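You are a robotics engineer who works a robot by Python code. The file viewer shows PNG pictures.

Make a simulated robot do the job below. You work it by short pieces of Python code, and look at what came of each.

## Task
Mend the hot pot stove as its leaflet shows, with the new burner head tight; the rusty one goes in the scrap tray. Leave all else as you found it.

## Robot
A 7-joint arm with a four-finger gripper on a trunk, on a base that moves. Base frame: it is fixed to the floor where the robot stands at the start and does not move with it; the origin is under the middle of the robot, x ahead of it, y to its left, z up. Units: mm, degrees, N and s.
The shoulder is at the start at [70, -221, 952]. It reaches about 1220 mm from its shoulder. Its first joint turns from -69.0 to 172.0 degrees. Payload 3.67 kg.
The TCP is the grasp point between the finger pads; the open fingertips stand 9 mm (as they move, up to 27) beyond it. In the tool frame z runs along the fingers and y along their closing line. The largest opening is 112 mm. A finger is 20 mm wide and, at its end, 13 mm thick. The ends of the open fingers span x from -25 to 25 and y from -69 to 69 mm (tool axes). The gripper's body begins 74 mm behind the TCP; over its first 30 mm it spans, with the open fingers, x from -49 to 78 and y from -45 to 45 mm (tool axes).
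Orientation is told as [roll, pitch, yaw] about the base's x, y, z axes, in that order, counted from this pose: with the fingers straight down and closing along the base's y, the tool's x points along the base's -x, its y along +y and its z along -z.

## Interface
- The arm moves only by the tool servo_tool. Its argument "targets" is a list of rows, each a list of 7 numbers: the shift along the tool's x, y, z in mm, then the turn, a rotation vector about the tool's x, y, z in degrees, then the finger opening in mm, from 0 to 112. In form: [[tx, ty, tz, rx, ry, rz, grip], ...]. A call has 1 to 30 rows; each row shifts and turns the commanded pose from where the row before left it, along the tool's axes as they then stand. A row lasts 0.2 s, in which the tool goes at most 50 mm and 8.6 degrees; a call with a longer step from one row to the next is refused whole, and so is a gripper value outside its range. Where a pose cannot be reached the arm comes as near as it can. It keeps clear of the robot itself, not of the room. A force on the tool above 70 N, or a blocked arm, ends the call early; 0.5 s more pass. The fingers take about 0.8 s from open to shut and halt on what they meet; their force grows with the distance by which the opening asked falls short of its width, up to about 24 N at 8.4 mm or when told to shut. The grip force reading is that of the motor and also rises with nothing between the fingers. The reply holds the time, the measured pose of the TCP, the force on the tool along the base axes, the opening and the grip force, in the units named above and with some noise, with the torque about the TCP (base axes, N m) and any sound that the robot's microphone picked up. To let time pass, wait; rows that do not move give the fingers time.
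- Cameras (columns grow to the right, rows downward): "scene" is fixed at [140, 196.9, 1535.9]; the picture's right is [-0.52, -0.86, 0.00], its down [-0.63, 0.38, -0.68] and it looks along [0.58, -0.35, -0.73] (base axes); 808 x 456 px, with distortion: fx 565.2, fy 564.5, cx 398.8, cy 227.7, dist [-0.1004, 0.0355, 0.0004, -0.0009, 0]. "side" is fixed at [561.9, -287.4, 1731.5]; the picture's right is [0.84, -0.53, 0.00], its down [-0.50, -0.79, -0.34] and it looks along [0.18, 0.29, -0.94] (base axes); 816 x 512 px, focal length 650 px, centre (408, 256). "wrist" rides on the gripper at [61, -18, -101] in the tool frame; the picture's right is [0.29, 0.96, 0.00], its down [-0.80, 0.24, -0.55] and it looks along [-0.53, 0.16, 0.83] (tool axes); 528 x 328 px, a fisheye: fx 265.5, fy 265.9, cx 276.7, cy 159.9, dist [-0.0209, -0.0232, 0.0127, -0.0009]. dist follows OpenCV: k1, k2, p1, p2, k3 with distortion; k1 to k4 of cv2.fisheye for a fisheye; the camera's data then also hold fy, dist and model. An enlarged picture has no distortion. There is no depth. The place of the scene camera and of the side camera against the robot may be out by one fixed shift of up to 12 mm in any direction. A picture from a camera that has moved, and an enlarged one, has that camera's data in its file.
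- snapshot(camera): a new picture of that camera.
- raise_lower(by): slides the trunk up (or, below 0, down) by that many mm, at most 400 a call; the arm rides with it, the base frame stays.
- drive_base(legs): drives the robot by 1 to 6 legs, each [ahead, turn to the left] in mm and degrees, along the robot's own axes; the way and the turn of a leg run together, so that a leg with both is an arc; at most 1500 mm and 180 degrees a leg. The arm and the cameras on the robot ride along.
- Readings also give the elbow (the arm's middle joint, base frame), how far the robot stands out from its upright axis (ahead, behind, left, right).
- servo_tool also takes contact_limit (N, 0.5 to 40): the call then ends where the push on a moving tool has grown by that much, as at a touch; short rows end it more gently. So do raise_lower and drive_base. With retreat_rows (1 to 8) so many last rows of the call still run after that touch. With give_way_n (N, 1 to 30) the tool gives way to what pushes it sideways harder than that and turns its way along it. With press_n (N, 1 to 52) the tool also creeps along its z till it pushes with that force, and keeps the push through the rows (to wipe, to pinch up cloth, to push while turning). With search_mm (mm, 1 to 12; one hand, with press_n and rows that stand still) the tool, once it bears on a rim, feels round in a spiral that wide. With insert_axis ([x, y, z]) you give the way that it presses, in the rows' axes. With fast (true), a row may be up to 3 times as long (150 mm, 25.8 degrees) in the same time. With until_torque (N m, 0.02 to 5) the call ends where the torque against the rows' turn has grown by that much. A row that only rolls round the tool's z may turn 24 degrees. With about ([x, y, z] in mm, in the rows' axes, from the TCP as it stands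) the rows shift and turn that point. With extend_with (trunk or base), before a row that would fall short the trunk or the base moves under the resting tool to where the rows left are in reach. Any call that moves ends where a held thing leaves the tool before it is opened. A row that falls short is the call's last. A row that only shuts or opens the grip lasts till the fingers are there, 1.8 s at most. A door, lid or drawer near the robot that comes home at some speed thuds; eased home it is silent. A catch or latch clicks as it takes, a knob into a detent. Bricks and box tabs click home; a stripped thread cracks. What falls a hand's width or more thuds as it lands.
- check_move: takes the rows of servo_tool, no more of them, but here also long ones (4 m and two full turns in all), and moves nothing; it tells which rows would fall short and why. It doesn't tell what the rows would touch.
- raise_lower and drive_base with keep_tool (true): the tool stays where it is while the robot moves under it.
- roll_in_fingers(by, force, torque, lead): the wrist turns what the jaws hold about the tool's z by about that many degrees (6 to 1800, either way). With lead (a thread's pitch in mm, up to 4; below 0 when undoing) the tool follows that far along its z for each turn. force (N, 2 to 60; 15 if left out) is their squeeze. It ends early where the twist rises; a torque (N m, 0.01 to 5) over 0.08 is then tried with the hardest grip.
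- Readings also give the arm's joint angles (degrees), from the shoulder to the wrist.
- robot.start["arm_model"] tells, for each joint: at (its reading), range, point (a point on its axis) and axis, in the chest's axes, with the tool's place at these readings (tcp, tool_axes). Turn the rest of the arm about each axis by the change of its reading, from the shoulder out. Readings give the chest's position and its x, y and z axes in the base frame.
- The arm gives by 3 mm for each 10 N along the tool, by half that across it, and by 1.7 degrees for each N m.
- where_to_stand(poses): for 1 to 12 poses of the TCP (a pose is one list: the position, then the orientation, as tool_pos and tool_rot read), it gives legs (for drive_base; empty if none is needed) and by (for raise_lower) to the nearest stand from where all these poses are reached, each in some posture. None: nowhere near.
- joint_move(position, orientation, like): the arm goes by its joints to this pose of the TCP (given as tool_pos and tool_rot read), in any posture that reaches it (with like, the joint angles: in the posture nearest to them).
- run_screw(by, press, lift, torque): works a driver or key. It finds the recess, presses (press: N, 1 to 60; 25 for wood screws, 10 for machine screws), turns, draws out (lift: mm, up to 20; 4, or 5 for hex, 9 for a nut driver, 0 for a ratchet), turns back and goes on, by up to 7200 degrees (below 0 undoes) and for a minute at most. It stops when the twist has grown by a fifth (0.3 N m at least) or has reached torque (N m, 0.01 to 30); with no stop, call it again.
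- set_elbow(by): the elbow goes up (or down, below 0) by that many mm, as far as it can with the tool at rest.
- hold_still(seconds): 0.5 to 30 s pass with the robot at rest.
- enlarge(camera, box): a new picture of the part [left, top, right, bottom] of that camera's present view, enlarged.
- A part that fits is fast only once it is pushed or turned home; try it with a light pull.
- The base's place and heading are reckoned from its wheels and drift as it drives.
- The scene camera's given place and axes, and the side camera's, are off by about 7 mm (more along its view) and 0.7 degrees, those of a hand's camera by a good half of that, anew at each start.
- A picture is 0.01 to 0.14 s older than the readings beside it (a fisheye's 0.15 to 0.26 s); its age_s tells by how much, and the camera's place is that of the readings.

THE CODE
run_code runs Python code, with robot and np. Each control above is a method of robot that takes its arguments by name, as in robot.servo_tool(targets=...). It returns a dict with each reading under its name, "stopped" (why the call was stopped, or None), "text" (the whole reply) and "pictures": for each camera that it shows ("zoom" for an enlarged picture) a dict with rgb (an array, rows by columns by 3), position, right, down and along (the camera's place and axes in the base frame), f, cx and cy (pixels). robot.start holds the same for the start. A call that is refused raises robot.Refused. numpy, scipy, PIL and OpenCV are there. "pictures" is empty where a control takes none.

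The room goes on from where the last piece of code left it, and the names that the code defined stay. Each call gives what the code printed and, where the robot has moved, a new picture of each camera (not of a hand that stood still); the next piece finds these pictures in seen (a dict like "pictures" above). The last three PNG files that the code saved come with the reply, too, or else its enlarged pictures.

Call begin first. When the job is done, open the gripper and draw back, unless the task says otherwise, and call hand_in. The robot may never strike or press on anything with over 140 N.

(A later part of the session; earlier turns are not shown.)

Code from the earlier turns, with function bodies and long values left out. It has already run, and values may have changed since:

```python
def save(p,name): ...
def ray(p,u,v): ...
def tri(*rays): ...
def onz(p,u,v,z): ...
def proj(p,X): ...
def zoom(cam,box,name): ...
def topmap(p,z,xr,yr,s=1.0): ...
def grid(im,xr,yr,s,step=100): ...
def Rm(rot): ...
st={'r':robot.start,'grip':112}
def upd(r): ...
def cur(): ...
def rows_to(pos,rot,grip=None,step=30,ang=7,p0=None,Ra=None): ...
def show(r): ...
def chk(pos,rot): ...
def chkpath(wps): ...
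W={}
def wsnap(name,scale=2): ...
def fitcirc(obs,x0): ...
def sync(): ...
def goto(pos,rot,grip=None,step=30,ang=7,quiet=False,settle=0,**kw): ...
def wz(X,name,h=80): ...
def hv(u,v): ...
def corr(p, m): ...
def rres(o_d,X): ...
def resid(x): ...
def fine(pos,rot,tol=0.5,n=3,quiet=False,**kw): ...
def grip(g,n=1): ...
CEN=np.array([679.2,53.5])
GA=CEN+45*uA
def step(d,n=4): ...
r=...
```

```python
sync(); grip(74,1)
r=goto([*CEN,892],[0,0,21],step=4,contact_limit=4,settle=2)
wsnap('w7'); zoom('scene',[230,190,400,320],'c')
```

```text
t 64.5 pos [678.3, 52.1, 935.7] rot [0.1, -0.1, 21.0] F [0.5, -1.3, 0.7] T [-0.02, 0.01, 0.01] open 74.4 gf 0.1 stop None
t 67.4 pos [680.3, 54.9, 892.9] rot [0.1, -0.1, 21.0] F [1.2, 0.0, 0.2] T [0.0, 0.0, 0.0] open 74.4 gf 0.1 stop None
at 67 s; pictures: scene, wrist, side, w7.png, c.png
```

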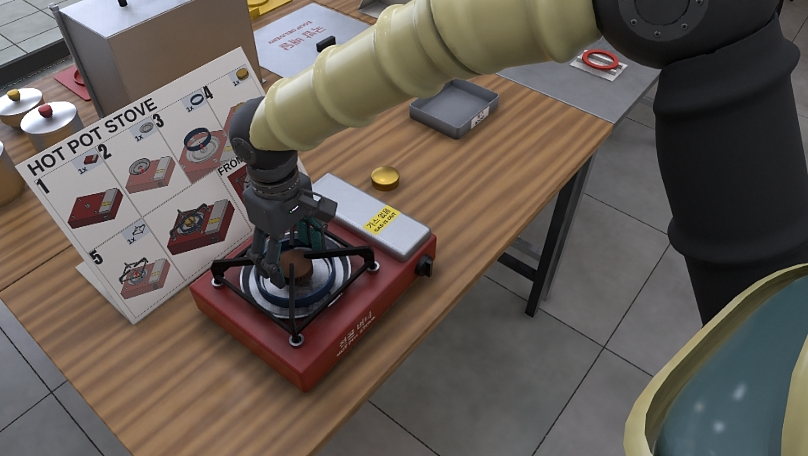

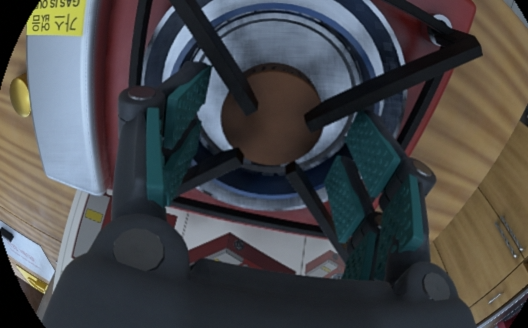

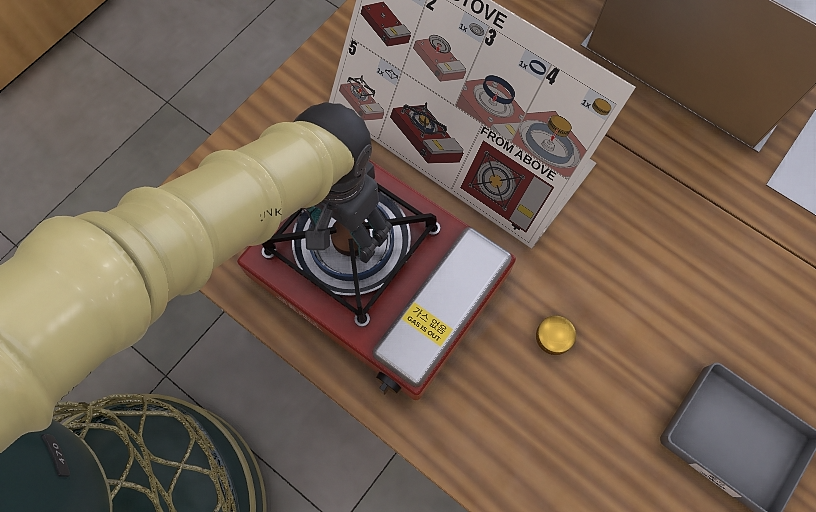

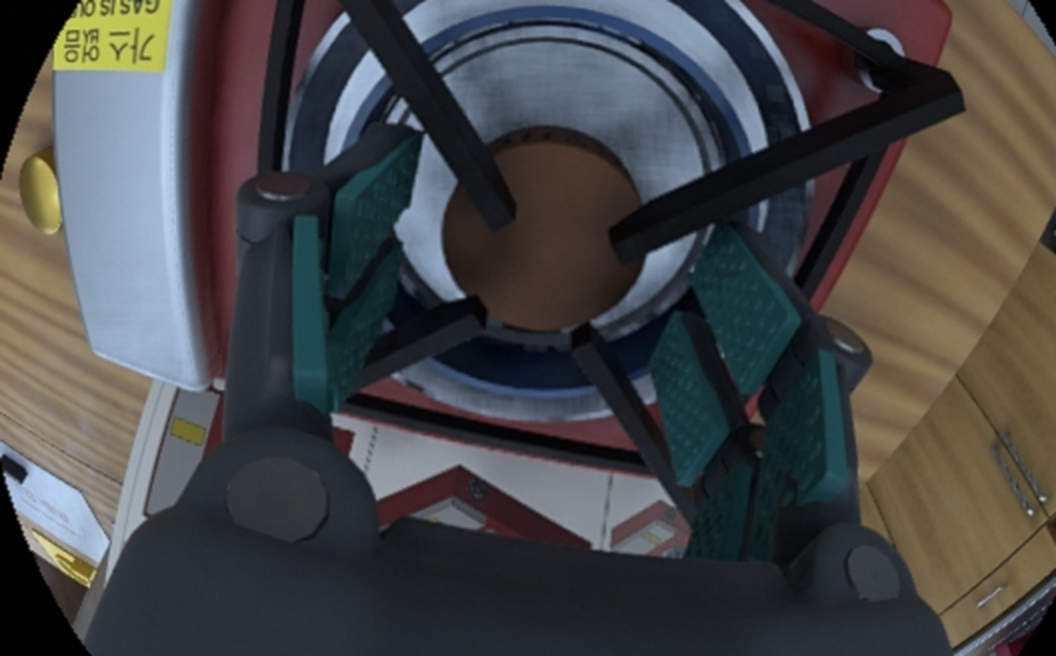

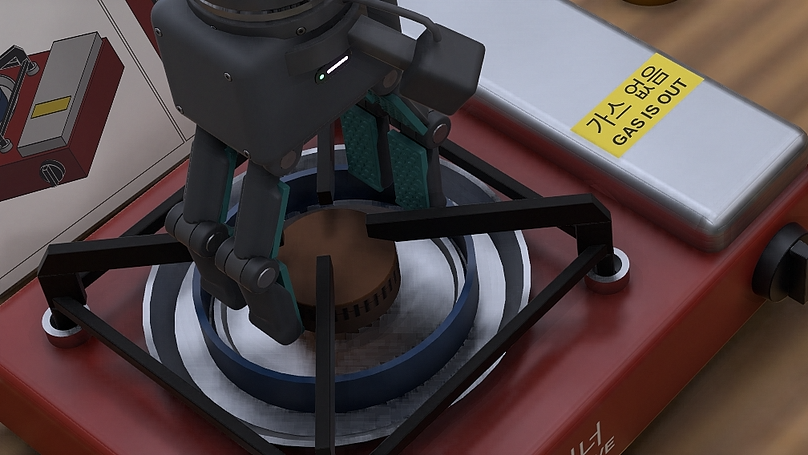

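```python
step([-0.8,-1.0,-1])
for g in (66,60,55): grip(g,2)
grip(0,3)
r=upd(robot.hold_still(seconds=1)); show(r); print(r['mean force'])
wsnap('w8'); zoom('scene',[230,190,400,320],'c')
```

```text
pos [679.0, 54.4, 891.8] rot [0.1, -0.1, 21.0] Fmean [-0.26, 0.12, -0.2] T [0.02, 0.0, 0.01] open 74.4 
t 69.3 pos [679.1, 54.3, 891.6] rot [0.1, -0.1, 21.0] F [-0.1, 0.3, 0.5] T [0.01, 0.03, -0.05] open 66.6 gf 0.1 stop None
t 70.1 pos [677.7, 53.8, 892.6] rot [0.1, -0.1, 21.0] F [1.1, 0.2, -0.4] T [-0.02, 0.02, -0.02] open 60.2 gf 0.0 stop None
t 70.9 pos [677.9, 53.3, 892.6] rot [0.1, -0.1, 21.3] F [3.6, -1.8, 1.5] T [0.09, 0.03, -0.02] open 58.0 gf 9.6 stop None
t 71.9 pos [677.4, 53.4, 892.7] rot [0.1, -0.1, 21.5] F [-0.1, -2.6, 0.6] T [0.13, -0.44, 0.08] open 58.0 gf 23.2 stop None
t 72.9 pos [677.4, 53.5, 892.6] rot [0.1, -0.1, 21.5] F [0.5, -1.3, 0.7] T [0.25, -0.43, 0.14] open 58.0 gf 22.8 stop None
[0.96, -1.86, 1.52]
at 73 s; pictures: scene, wrist, side, w8.png, c.png
```

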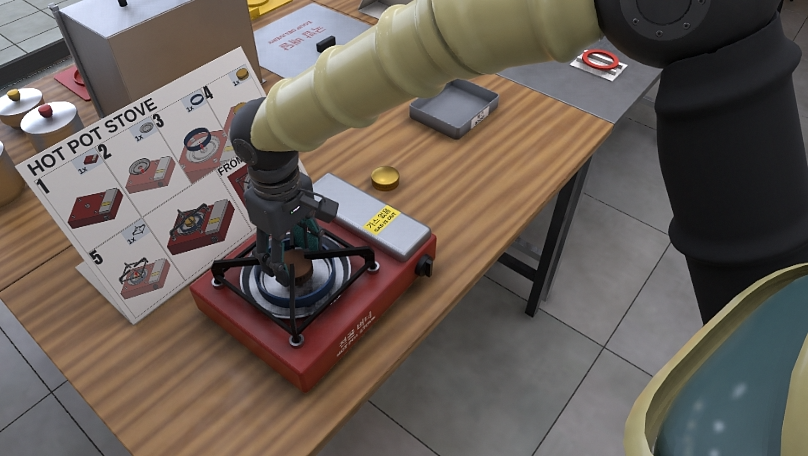

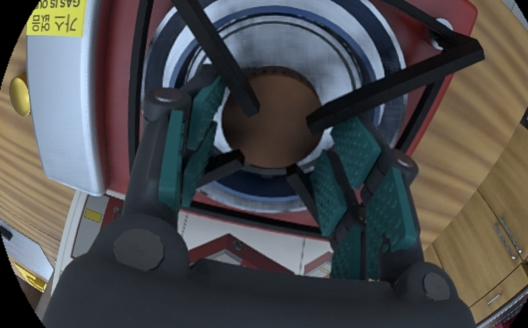

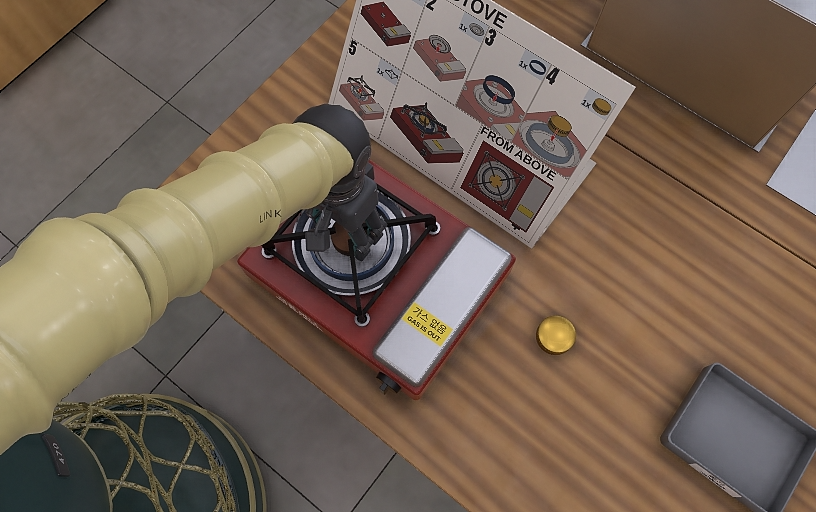

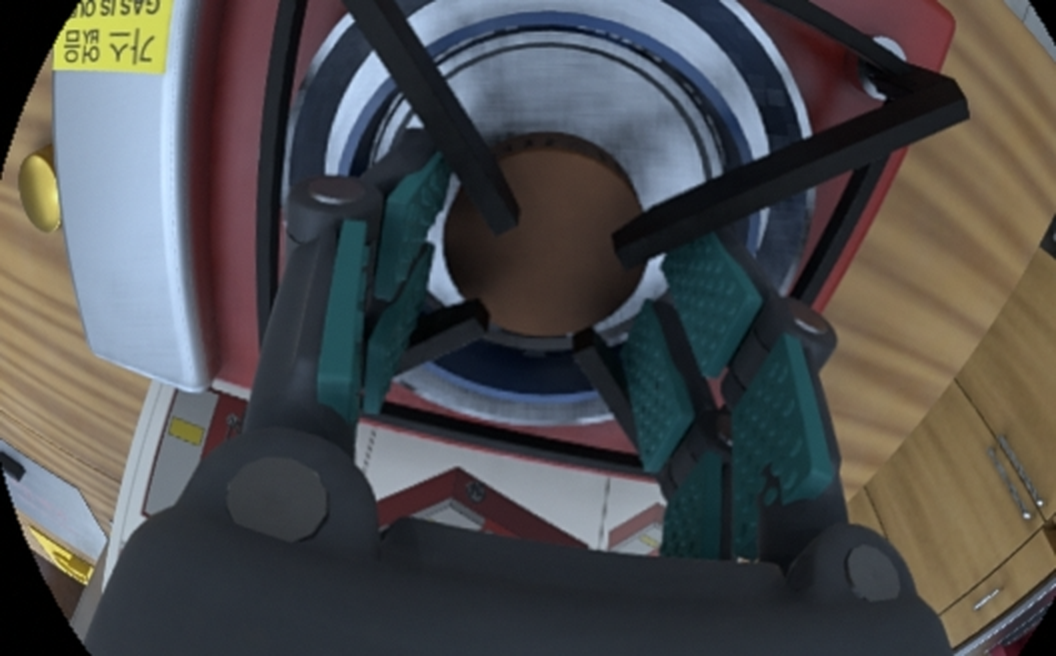

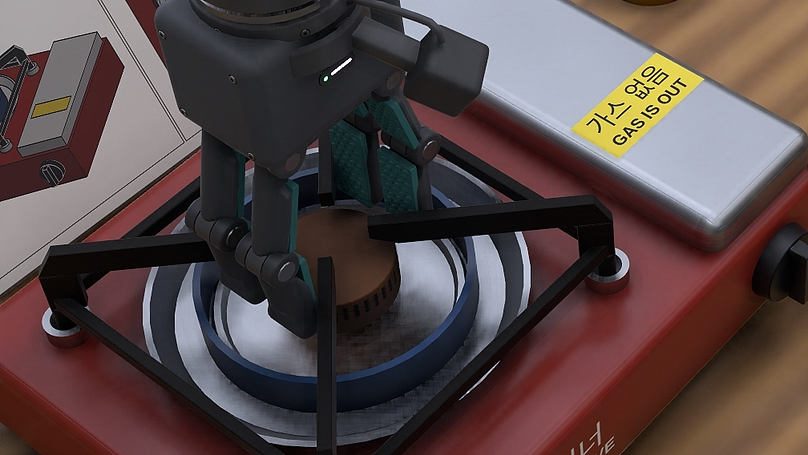

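```python
G0=(np.array(r['tool_pos']),np.array(r['tool_rot']))
W['g0']=robot.snapshot(camera='wrist')['pictures']['wrist']
sync()
for i in range(3):
    r=step([0,0,3],3)
    if r['stopped'] or r['mean force'][2]<-14: break
wsnap('w9'); zoom('scene',[195,195,395,355],'c')
```

```text
pos [678.4, 54.9, 891.8] rot [0.1, -0.1, 21.3] Fmean [0.75, -0.71, -5.46] T [-0.03, -0.02, 0.07] open 58.0 
pos [678.4, 53.6, 895.4] rot [0.2, 0.0, 21.3] Fmean [0.79, 0.15, -6.0] T [0.04, -0.07, 0.05] open 58.0 
pos [678.6, 53.0, 898.6] rot [0.1, 0.0, 21.2] Fmean [-0.34, -0.21, -5.7] T [0.02, 0.01, 0.01] open 58.0
at 76 s; pictures: scene, wrist, side, w9.png, c.png
```

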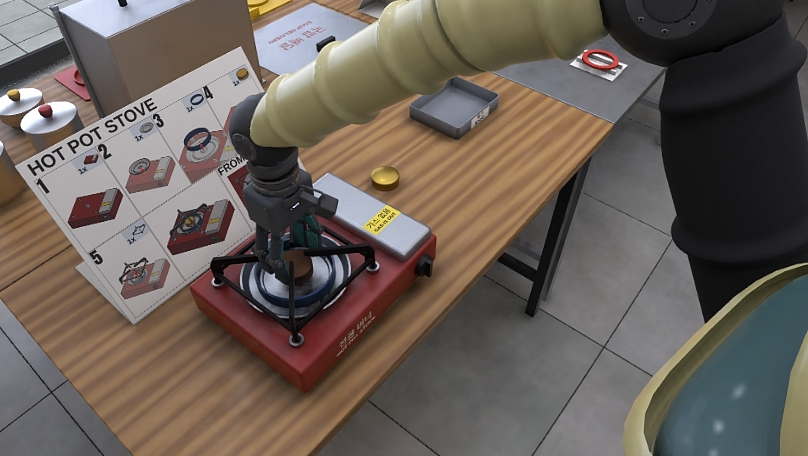

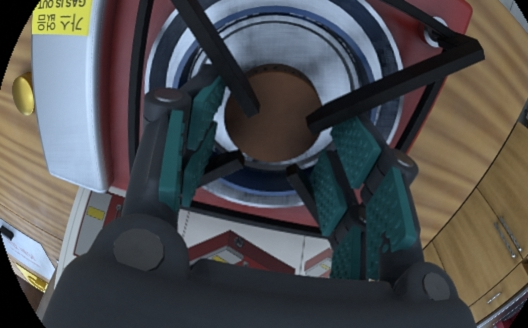

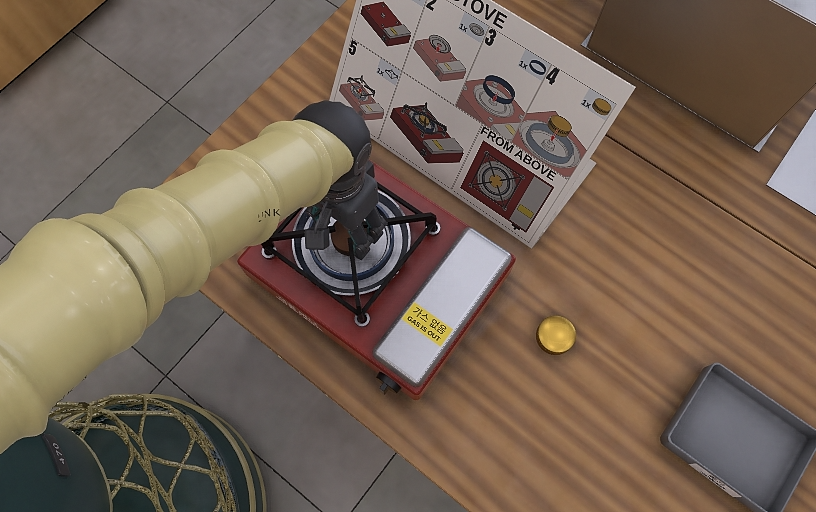

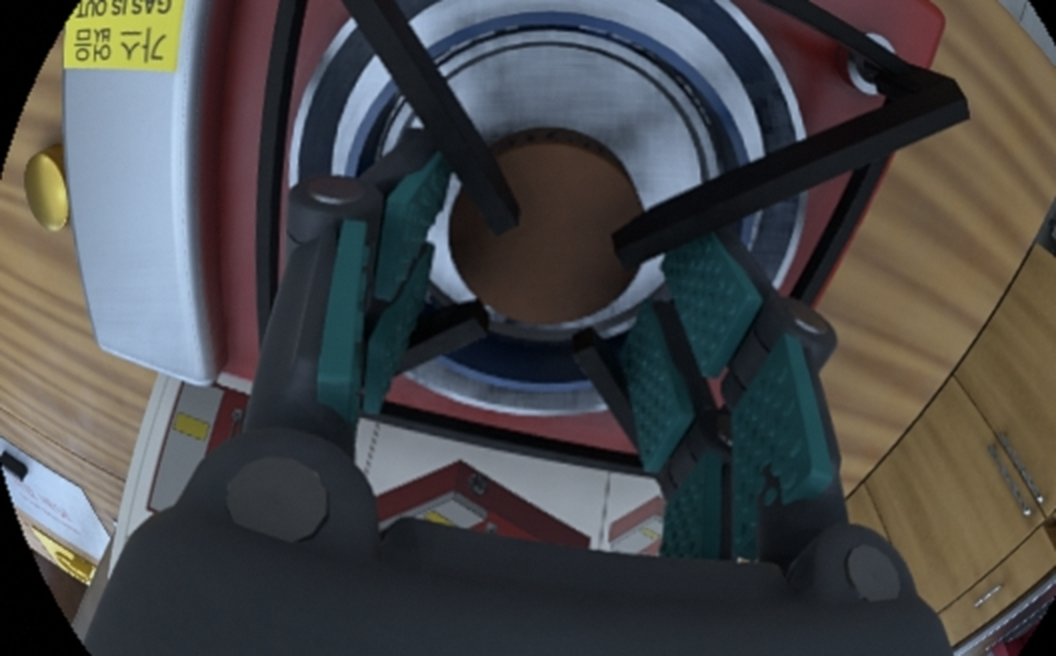

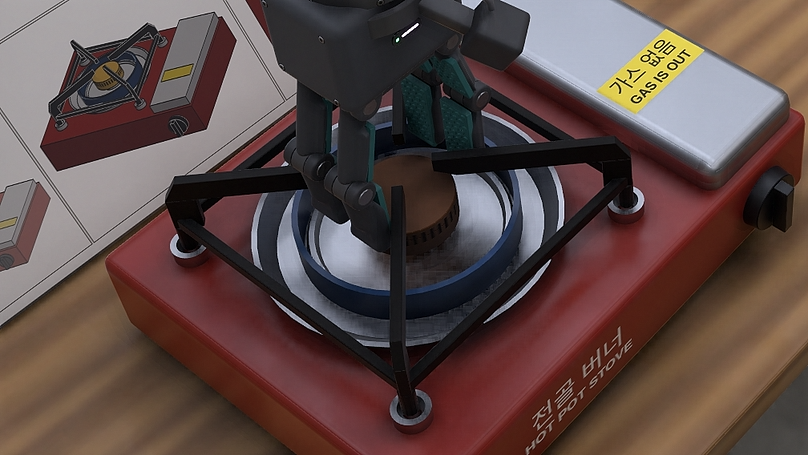

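```python
for i in range(3):
    r=step([0,0,5],2)
    if r['stopped'] or r['mean force'][2]<-14: break
zoom('scene',[195,185,395,355],'c0')
W['g1']=robot.snapshot(camera='wrist')['pictures']['wrist']; G1=(np.array(r['tool_pos']),np.array(r['tool_rot']))
if not r['stopped']:
    r=goto(st['cmd'][0]+[0,0,40],st['cmd'][1],step=6,settle=3); print(r.get('mean force'))
wsnap('w9'); zoom('scene',[185,165,405,355],'c')
```

```text
pos [680.3, 52.9, 906.8] rot [0.2, -0.1, 21.2] Fmean [-0.16, -0.32, -5.64] T [0.0, 0.06, -0.01] open 58.0 
pos [680.0, 53.7, 908.9] rot [0.2, 0.0, 21.2] Fmean [-0.15, 0.22, -5.43] T [-0.03, 0.03, -0.02] open 58.0 
pos [679.9, 53.5, 914.7] rot [0.1, 0.0, 21.2] Fmean [0.09, 0.17, -5.94] T [0.0, -0.03, 0.02] open 58.0 
t 79.9 pos [679.6, 53.6, 955.4] rot [0.1, 0.0, 21.2] F [0.1, 0.4, -5.2] T [0.02, 0.02, 0.02] open 58.0 gf 23.3 stop None
[-0.29, -0.38, -5.63]
at 80 s; pictures: scene, wrist, side, c0.png, w9.png, c.png
```

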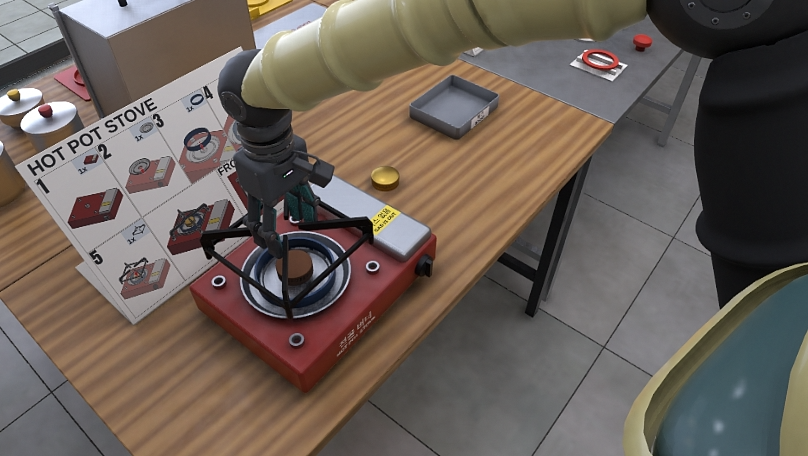

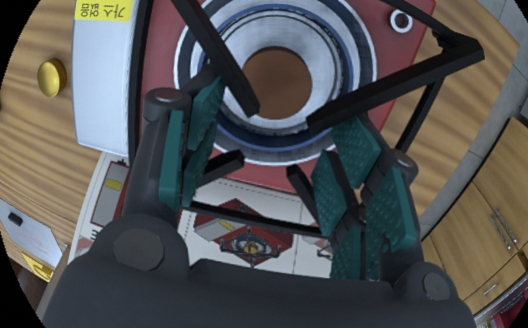

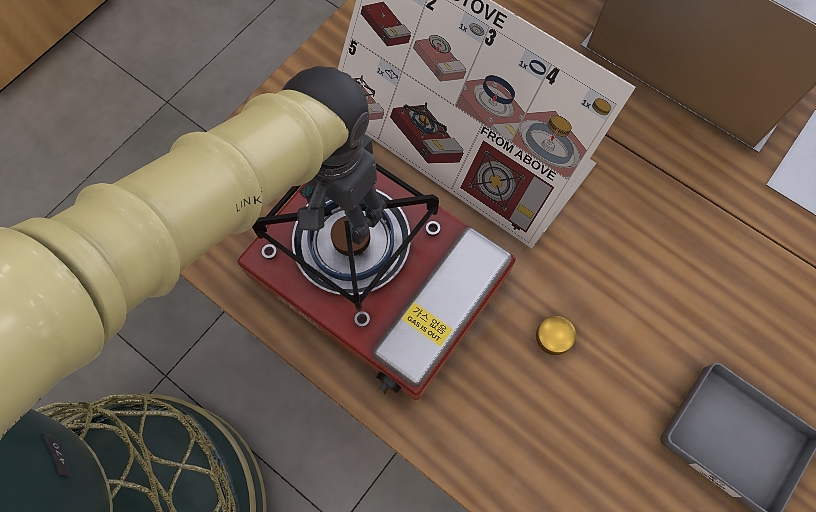

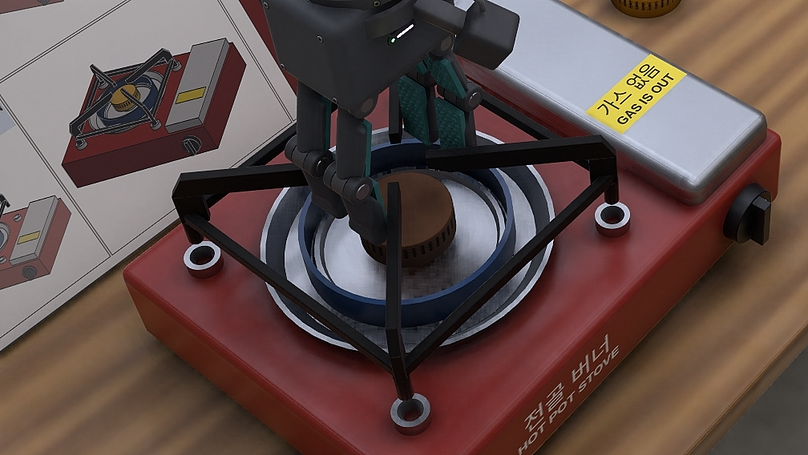

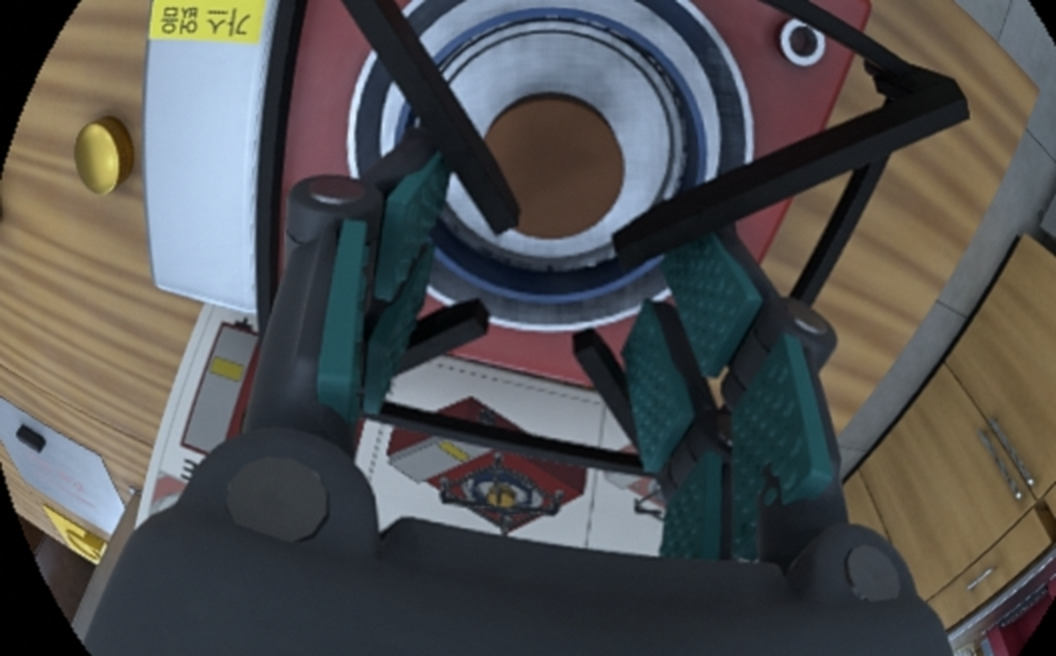

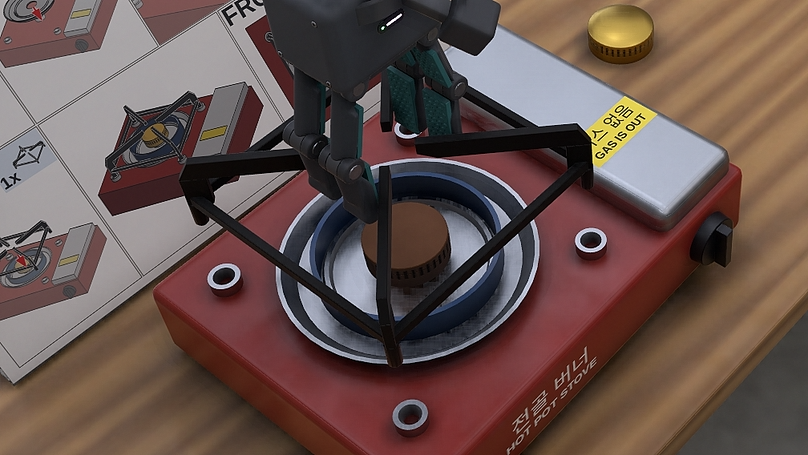

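```python
PK=np.array([752.,-362])
r=goto([680,53,965],[0,0,21.2],step=8)
r=goto([*PK,965],[0,0,21.2],step=16,settle=1)
if not r['stopped']:
    r=goto([*PK,850],[0,0,21.2],step=12,settle=3); print(r.get('mean force'))
wsnap('w9'); zoom('scene',[380,100,600,290],'c')
```

```text
t 80.6 pos [680.9, 52.8, 963.2] rot [0.2, 0.0, 20.7] F [-0.4, -0.7, -5.5] T [0.0, 0.03, 0.02] open 58.0 gf 22.9 stop None
t 86.7 pos [751.1, -363.7, 962.8] rot [0.1, 0.0, 20.9] F [-0.7, 0.1, -5.7] T [0.03, 0.01, -0.02] open 58.0 gf 22.6 stop None
t 89.3 pos [751.2, -363.5, 845.4] rot [0.2, 0.0, 20.9] F [0.1, 0.2, -5.5] T [0.05, -0.01, -0.01] open 58.0 gf 23.5 stop None
[0.2, 0.2, -6.02]
at 89 s; pictures: scene, wrist, side, w9.png, c.png
```

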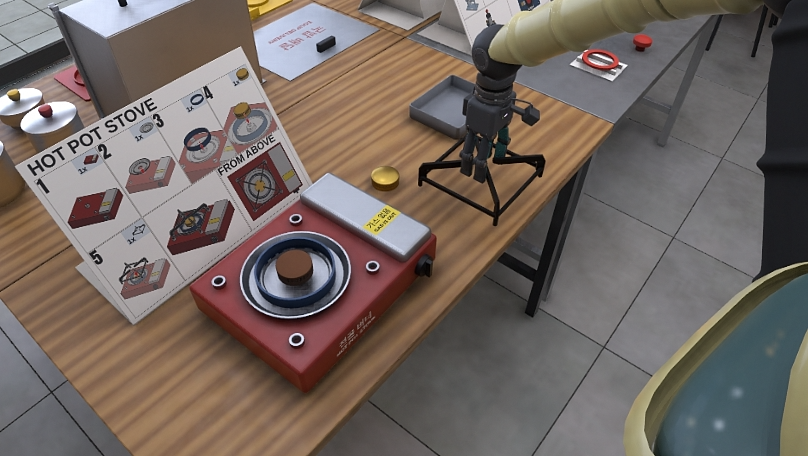

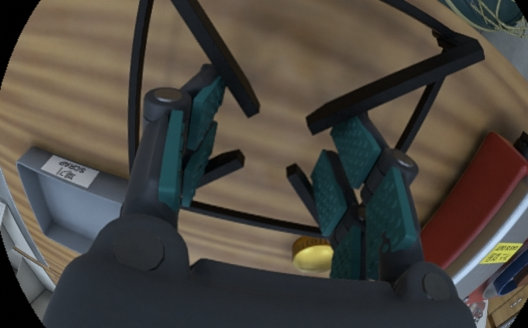

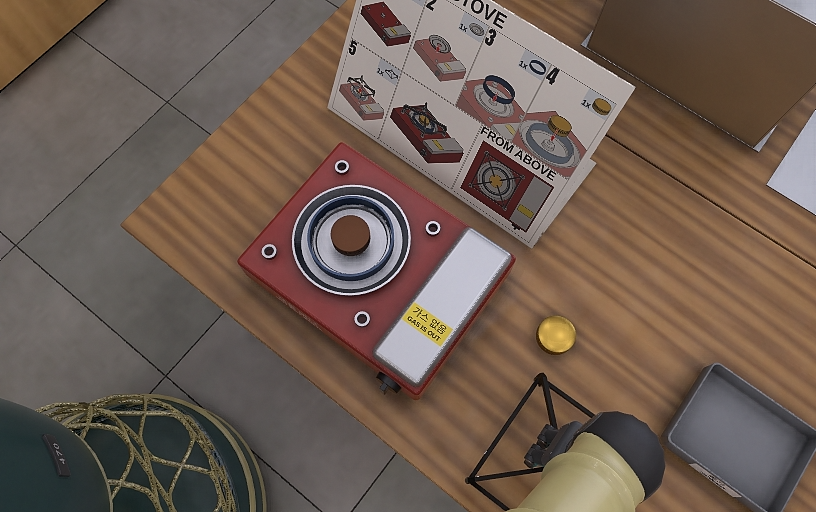

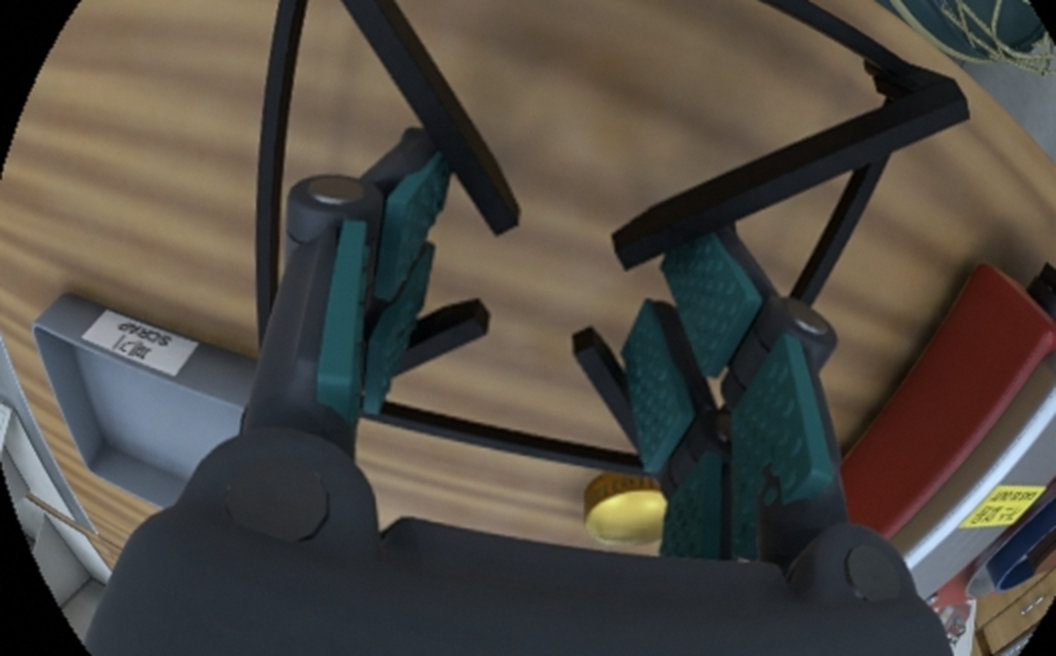

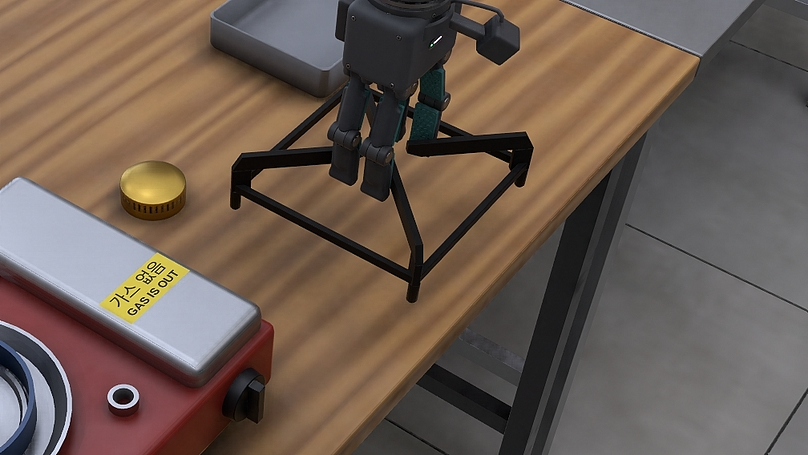

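```python
PK=np.array([759.,-360])
sync(); r=goto([*PK,835],[0,0,21.2],step=5)
r=goto([*PK,795],[0,0,21.2],step=2,contact_limit=3)
r=upd(robot.hold_still(seconds=0.6)); show(r); print(r['mean force'])
```

```text
t 90.3 pos [758.6, -359.1, 835.6] rot [-0.1, 0.0, 21.1] F [0.4, 0.0, -5.3] T [-0.03, 0.01, 0.01] open 58.0 gf 22.5 stop None
t 92.8 pos [757.6, -358.7, 820.0] rot [-0.1, 0.0, 21.1] F [0.3, 0.8, -2.5] T [-0.35, 0.12, -0.1] open 58.0 gf 22.8 stop stopped in row 10: the force on the tool changed by as much as was asked; the commanded pose now lies on the row's line, as far along as the tool got
t 93.3 pos [757.8, -359.2, 820.1] rot [0.0, 0.0, 21.2] F [0.5, 1.2, -6.0] T [-0.03, 0.01, -0.01] open 58.0 gf 23.9 stop None
[-0.01, -0.04, -4.5]
at 93 s; pictures: scene, wrist, side
```

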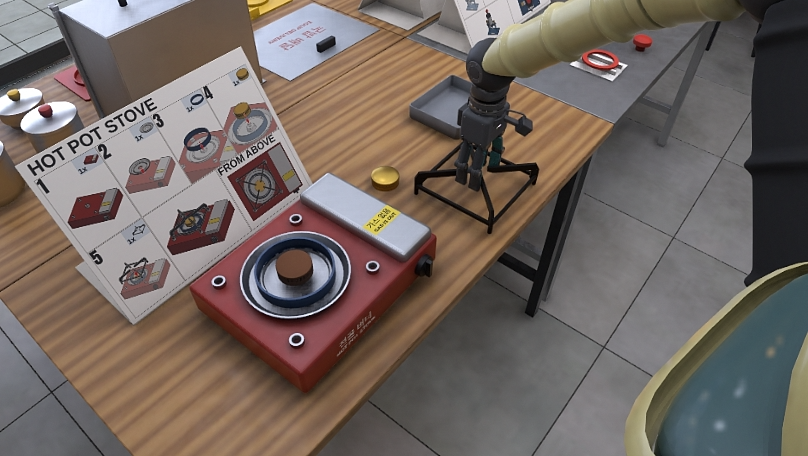

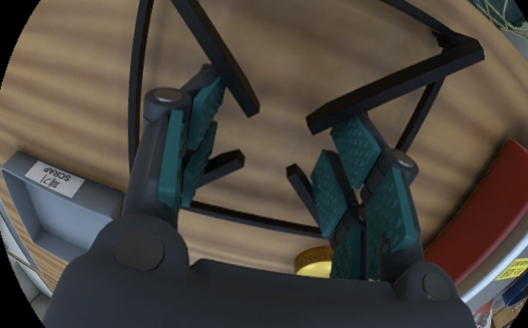

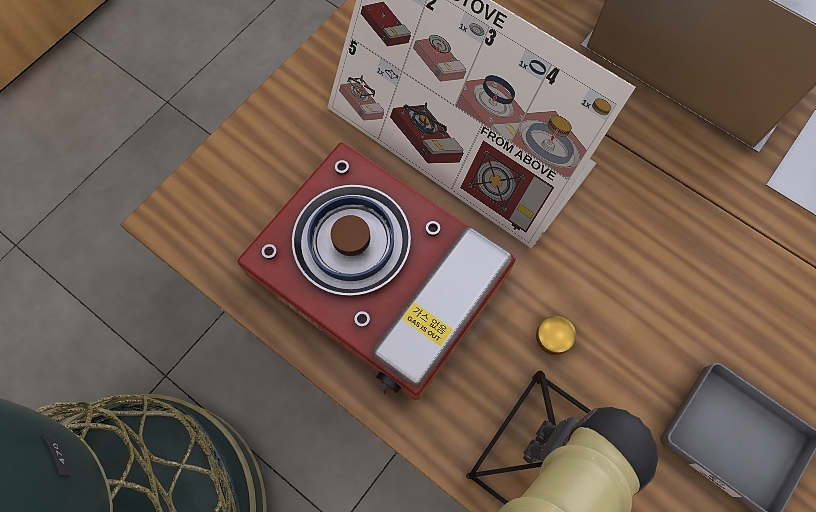

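```python
sync()
for i in range(5):
    r=step([0,0,-0.8],3)
    if r['stopped'] or r['mean force'][2]>-0.8: break
P0=(np.array(r['tool_pos']),np.array(r['tool_rot'])); print(P0)
if not r['stopped'] and r['mean force'][2]>-0.8:
    grip(54,1); grip(62,1); grip(76,2)
    sync(); goto([P0[0][0],P0[0][1],900],[0,0,21.2],step=10,settle=1)
wsnap('w9'); zoom('scene',[380,100,600,290],'c')
```

```text
pos [757.5, -360.5, 821.4] rot [-0.1, -0.1, 21.1] Fmean [-0.19, 0.43, -3.13] T [-0.05, 0.4, 0.04] open 58.0 
pos [757.4, -360.5, 821.4] rot [-0.1, -0.1, 21.1] Fmean [-0.34, 0.08, -1.97] T [0.32, -0.16, 0.15] open 58.0 
pos [757.4, -360.5, 821.3] rot [-0.2, -0.1, 21.1] Fmean [-1.13, 0.04, -2.35] T [-0.06, -0.27, -0.01] open 58.0 
pos [757.6, -360.8, 821.3] rot [-0.1, 0.0, 21.1] Fmean [-0.91, 0.19, 0.98] T [0.01, 0.42, -0.04] open 58.0 
(array([ 757.6, -360.8,  821.3]), array([-0.1,  0. , 21.1]))
t 98.5 pos [758.9, -360.6, 820.6] rot [-0.1, 0.0, 21.1] F [-0.2, -0.1, -5.9] T [-0.03, -0.02, 0.0] open 58.0 gf 11.7 stop None
t 99.3 pos [757.9, -360.0, 821.4] rot [-0.1, 0.0, 21.1] F [0.6, -0.1, -0.2] T [0.03, -0.01, -0.01] open 62.2 gf 0.1 stop None
t 100.4 pos [758.0, -359.7, 821.0] rot [-0.1, 0.0, 21.1] F [-0.7, 0.1, 0.0] T [-0.01, 0.01, 0.0] open 76.2 gf 0.0 stop None
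t 102.5 pos [758.7, -361.0, 897.2] rot [-0.1, 0.0, 21.1] F [0.2, -0.8, 0.1] T [-0.02, -0.03, -0.04] open 76.2 gf 0.0 stop None
at 103 s; pictures: scene, wrist, side, w9.png, c.png
```

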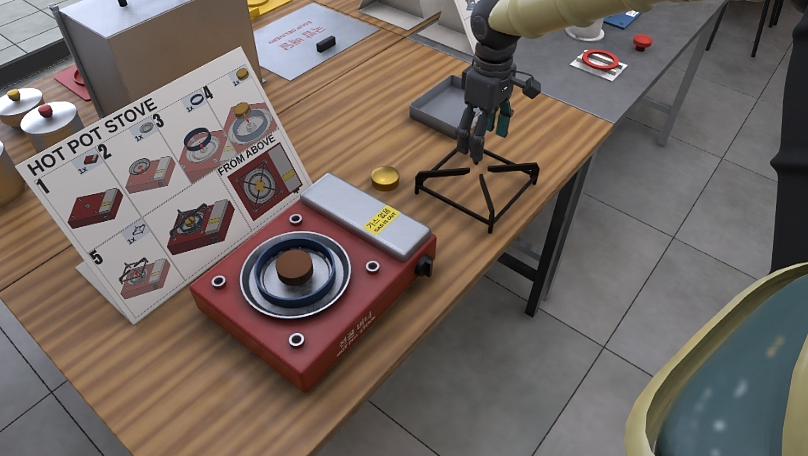

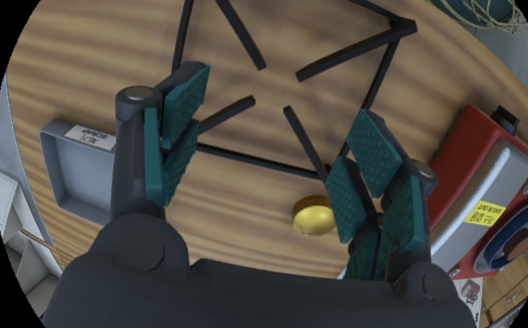

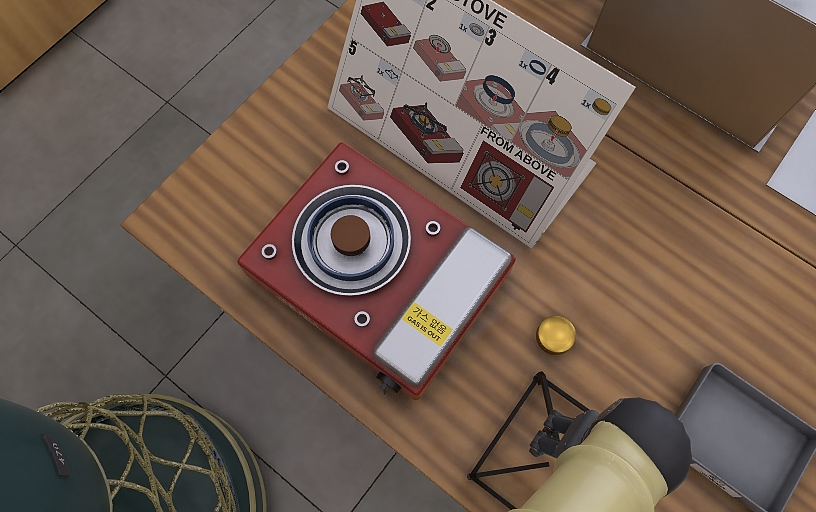

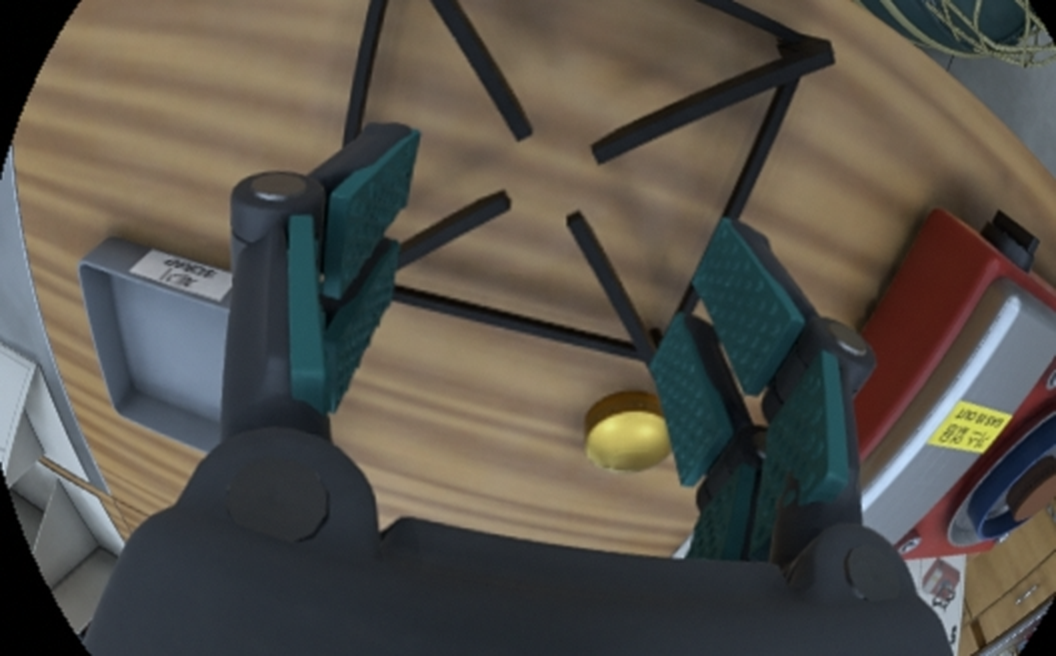

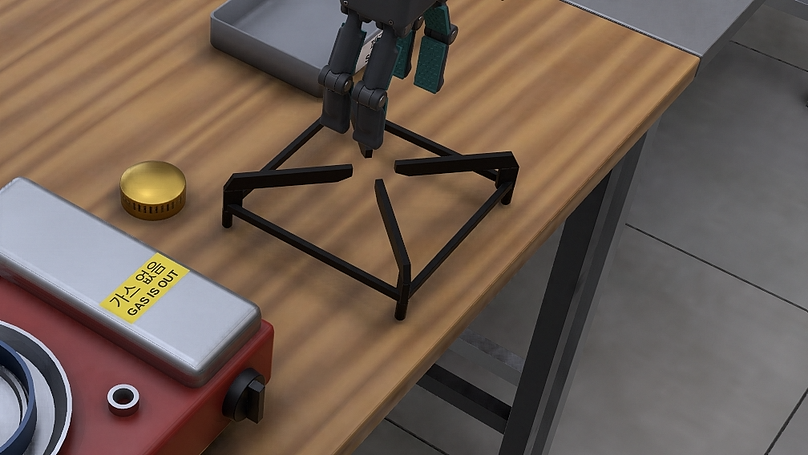

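```python
goto([758,-361,950],[0,0,21.2])
goto([*CEN,940],[0,0,21.2])
goto([*CEN,905],[0,0,21.2],settle=3); wz([*CEN,863],'k1',70)
goto([*CEN,905],[0,0,111],settle=3); wz([*CEN,863],'k2',70)
goto([*CEN,905],[0,0,201],settle=3); wz([*CEN,863],'k3',70)
print(st['r']['text'])
```

```text
t 103.4 pos [756.2, -358.2, 947.5] rot [-0.1, 0.0, 21.1] F [0.0, 1.6, -0.4] T [0.02, -0.01, 0.03] open 76.2 gf 0.0 stop None
t 106.9 pos [678.6, 54.6, 935.9] rot [-0.2, 0.0, 21.1] F [-0.1, -0.3, 0.1] T [0.01, -0.02, 0.0] open 76.2 gf 0.1 stop None
t 108.0 pos [678.6, 54.3, 900.0] rot [-0.1, 0.0, 21.1] F [-0.5, -0.3, -0.3] T [0.0, 0.04, -0.01] open 76.2 gf 0.1 stop None
t 111.3 pos [679.0, 55.0, 901.4] rot [-0.3, 0.0, 111.1] F [-0.3, 0.7, -0.1] T [-0.02, 0.0, -0.02] open 76.2 gf 0.0 stop None
t 114.6 pos [677.7, 53.9, 902.8] rot [-0.2, 0.4, -158.8] F [-0.7, 0.4, -0.1] T [0.01, -0.01, 0.01] open 76.2 gf 0.0 stop None
t: 114.6
tool_pos: [677.7, 53.9, 902.8]
tool_rot: [-0.2, 0.4, -158.8]
contact_force: [-0.7, 0.4, -0.1]
mean force: [0.29, 0.36, 0.11]
torque: [0.01, -0.01, 0.01]
opening: 76.2
grasp_force: 0.0
joint angles: [130.8, 18.2, 58.8, 101.7, -53.3, -69.8, -135.2]
elbow: [462.6, -355.7, 1264.9]
joints allow a turn about the tool's z of: [220.0, -40.0]
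trunk travel left (down, up): [-400.0, 440.0]
robot x, y, heading: [0.3, 3.2, -0.1]
stands out: [753.0, 280.0, 300.0, 440.0]
chest position: [0.3, 0.5, 951.8]
chest axes: [[1.0, 0.0, -0.0002], [0.0, 1.0, 0.0003], [0.0002, -0.0003, 1.0]]
at 115 s; pictures: scene, wrist, side, k1.png, k2.png, k3.png
```

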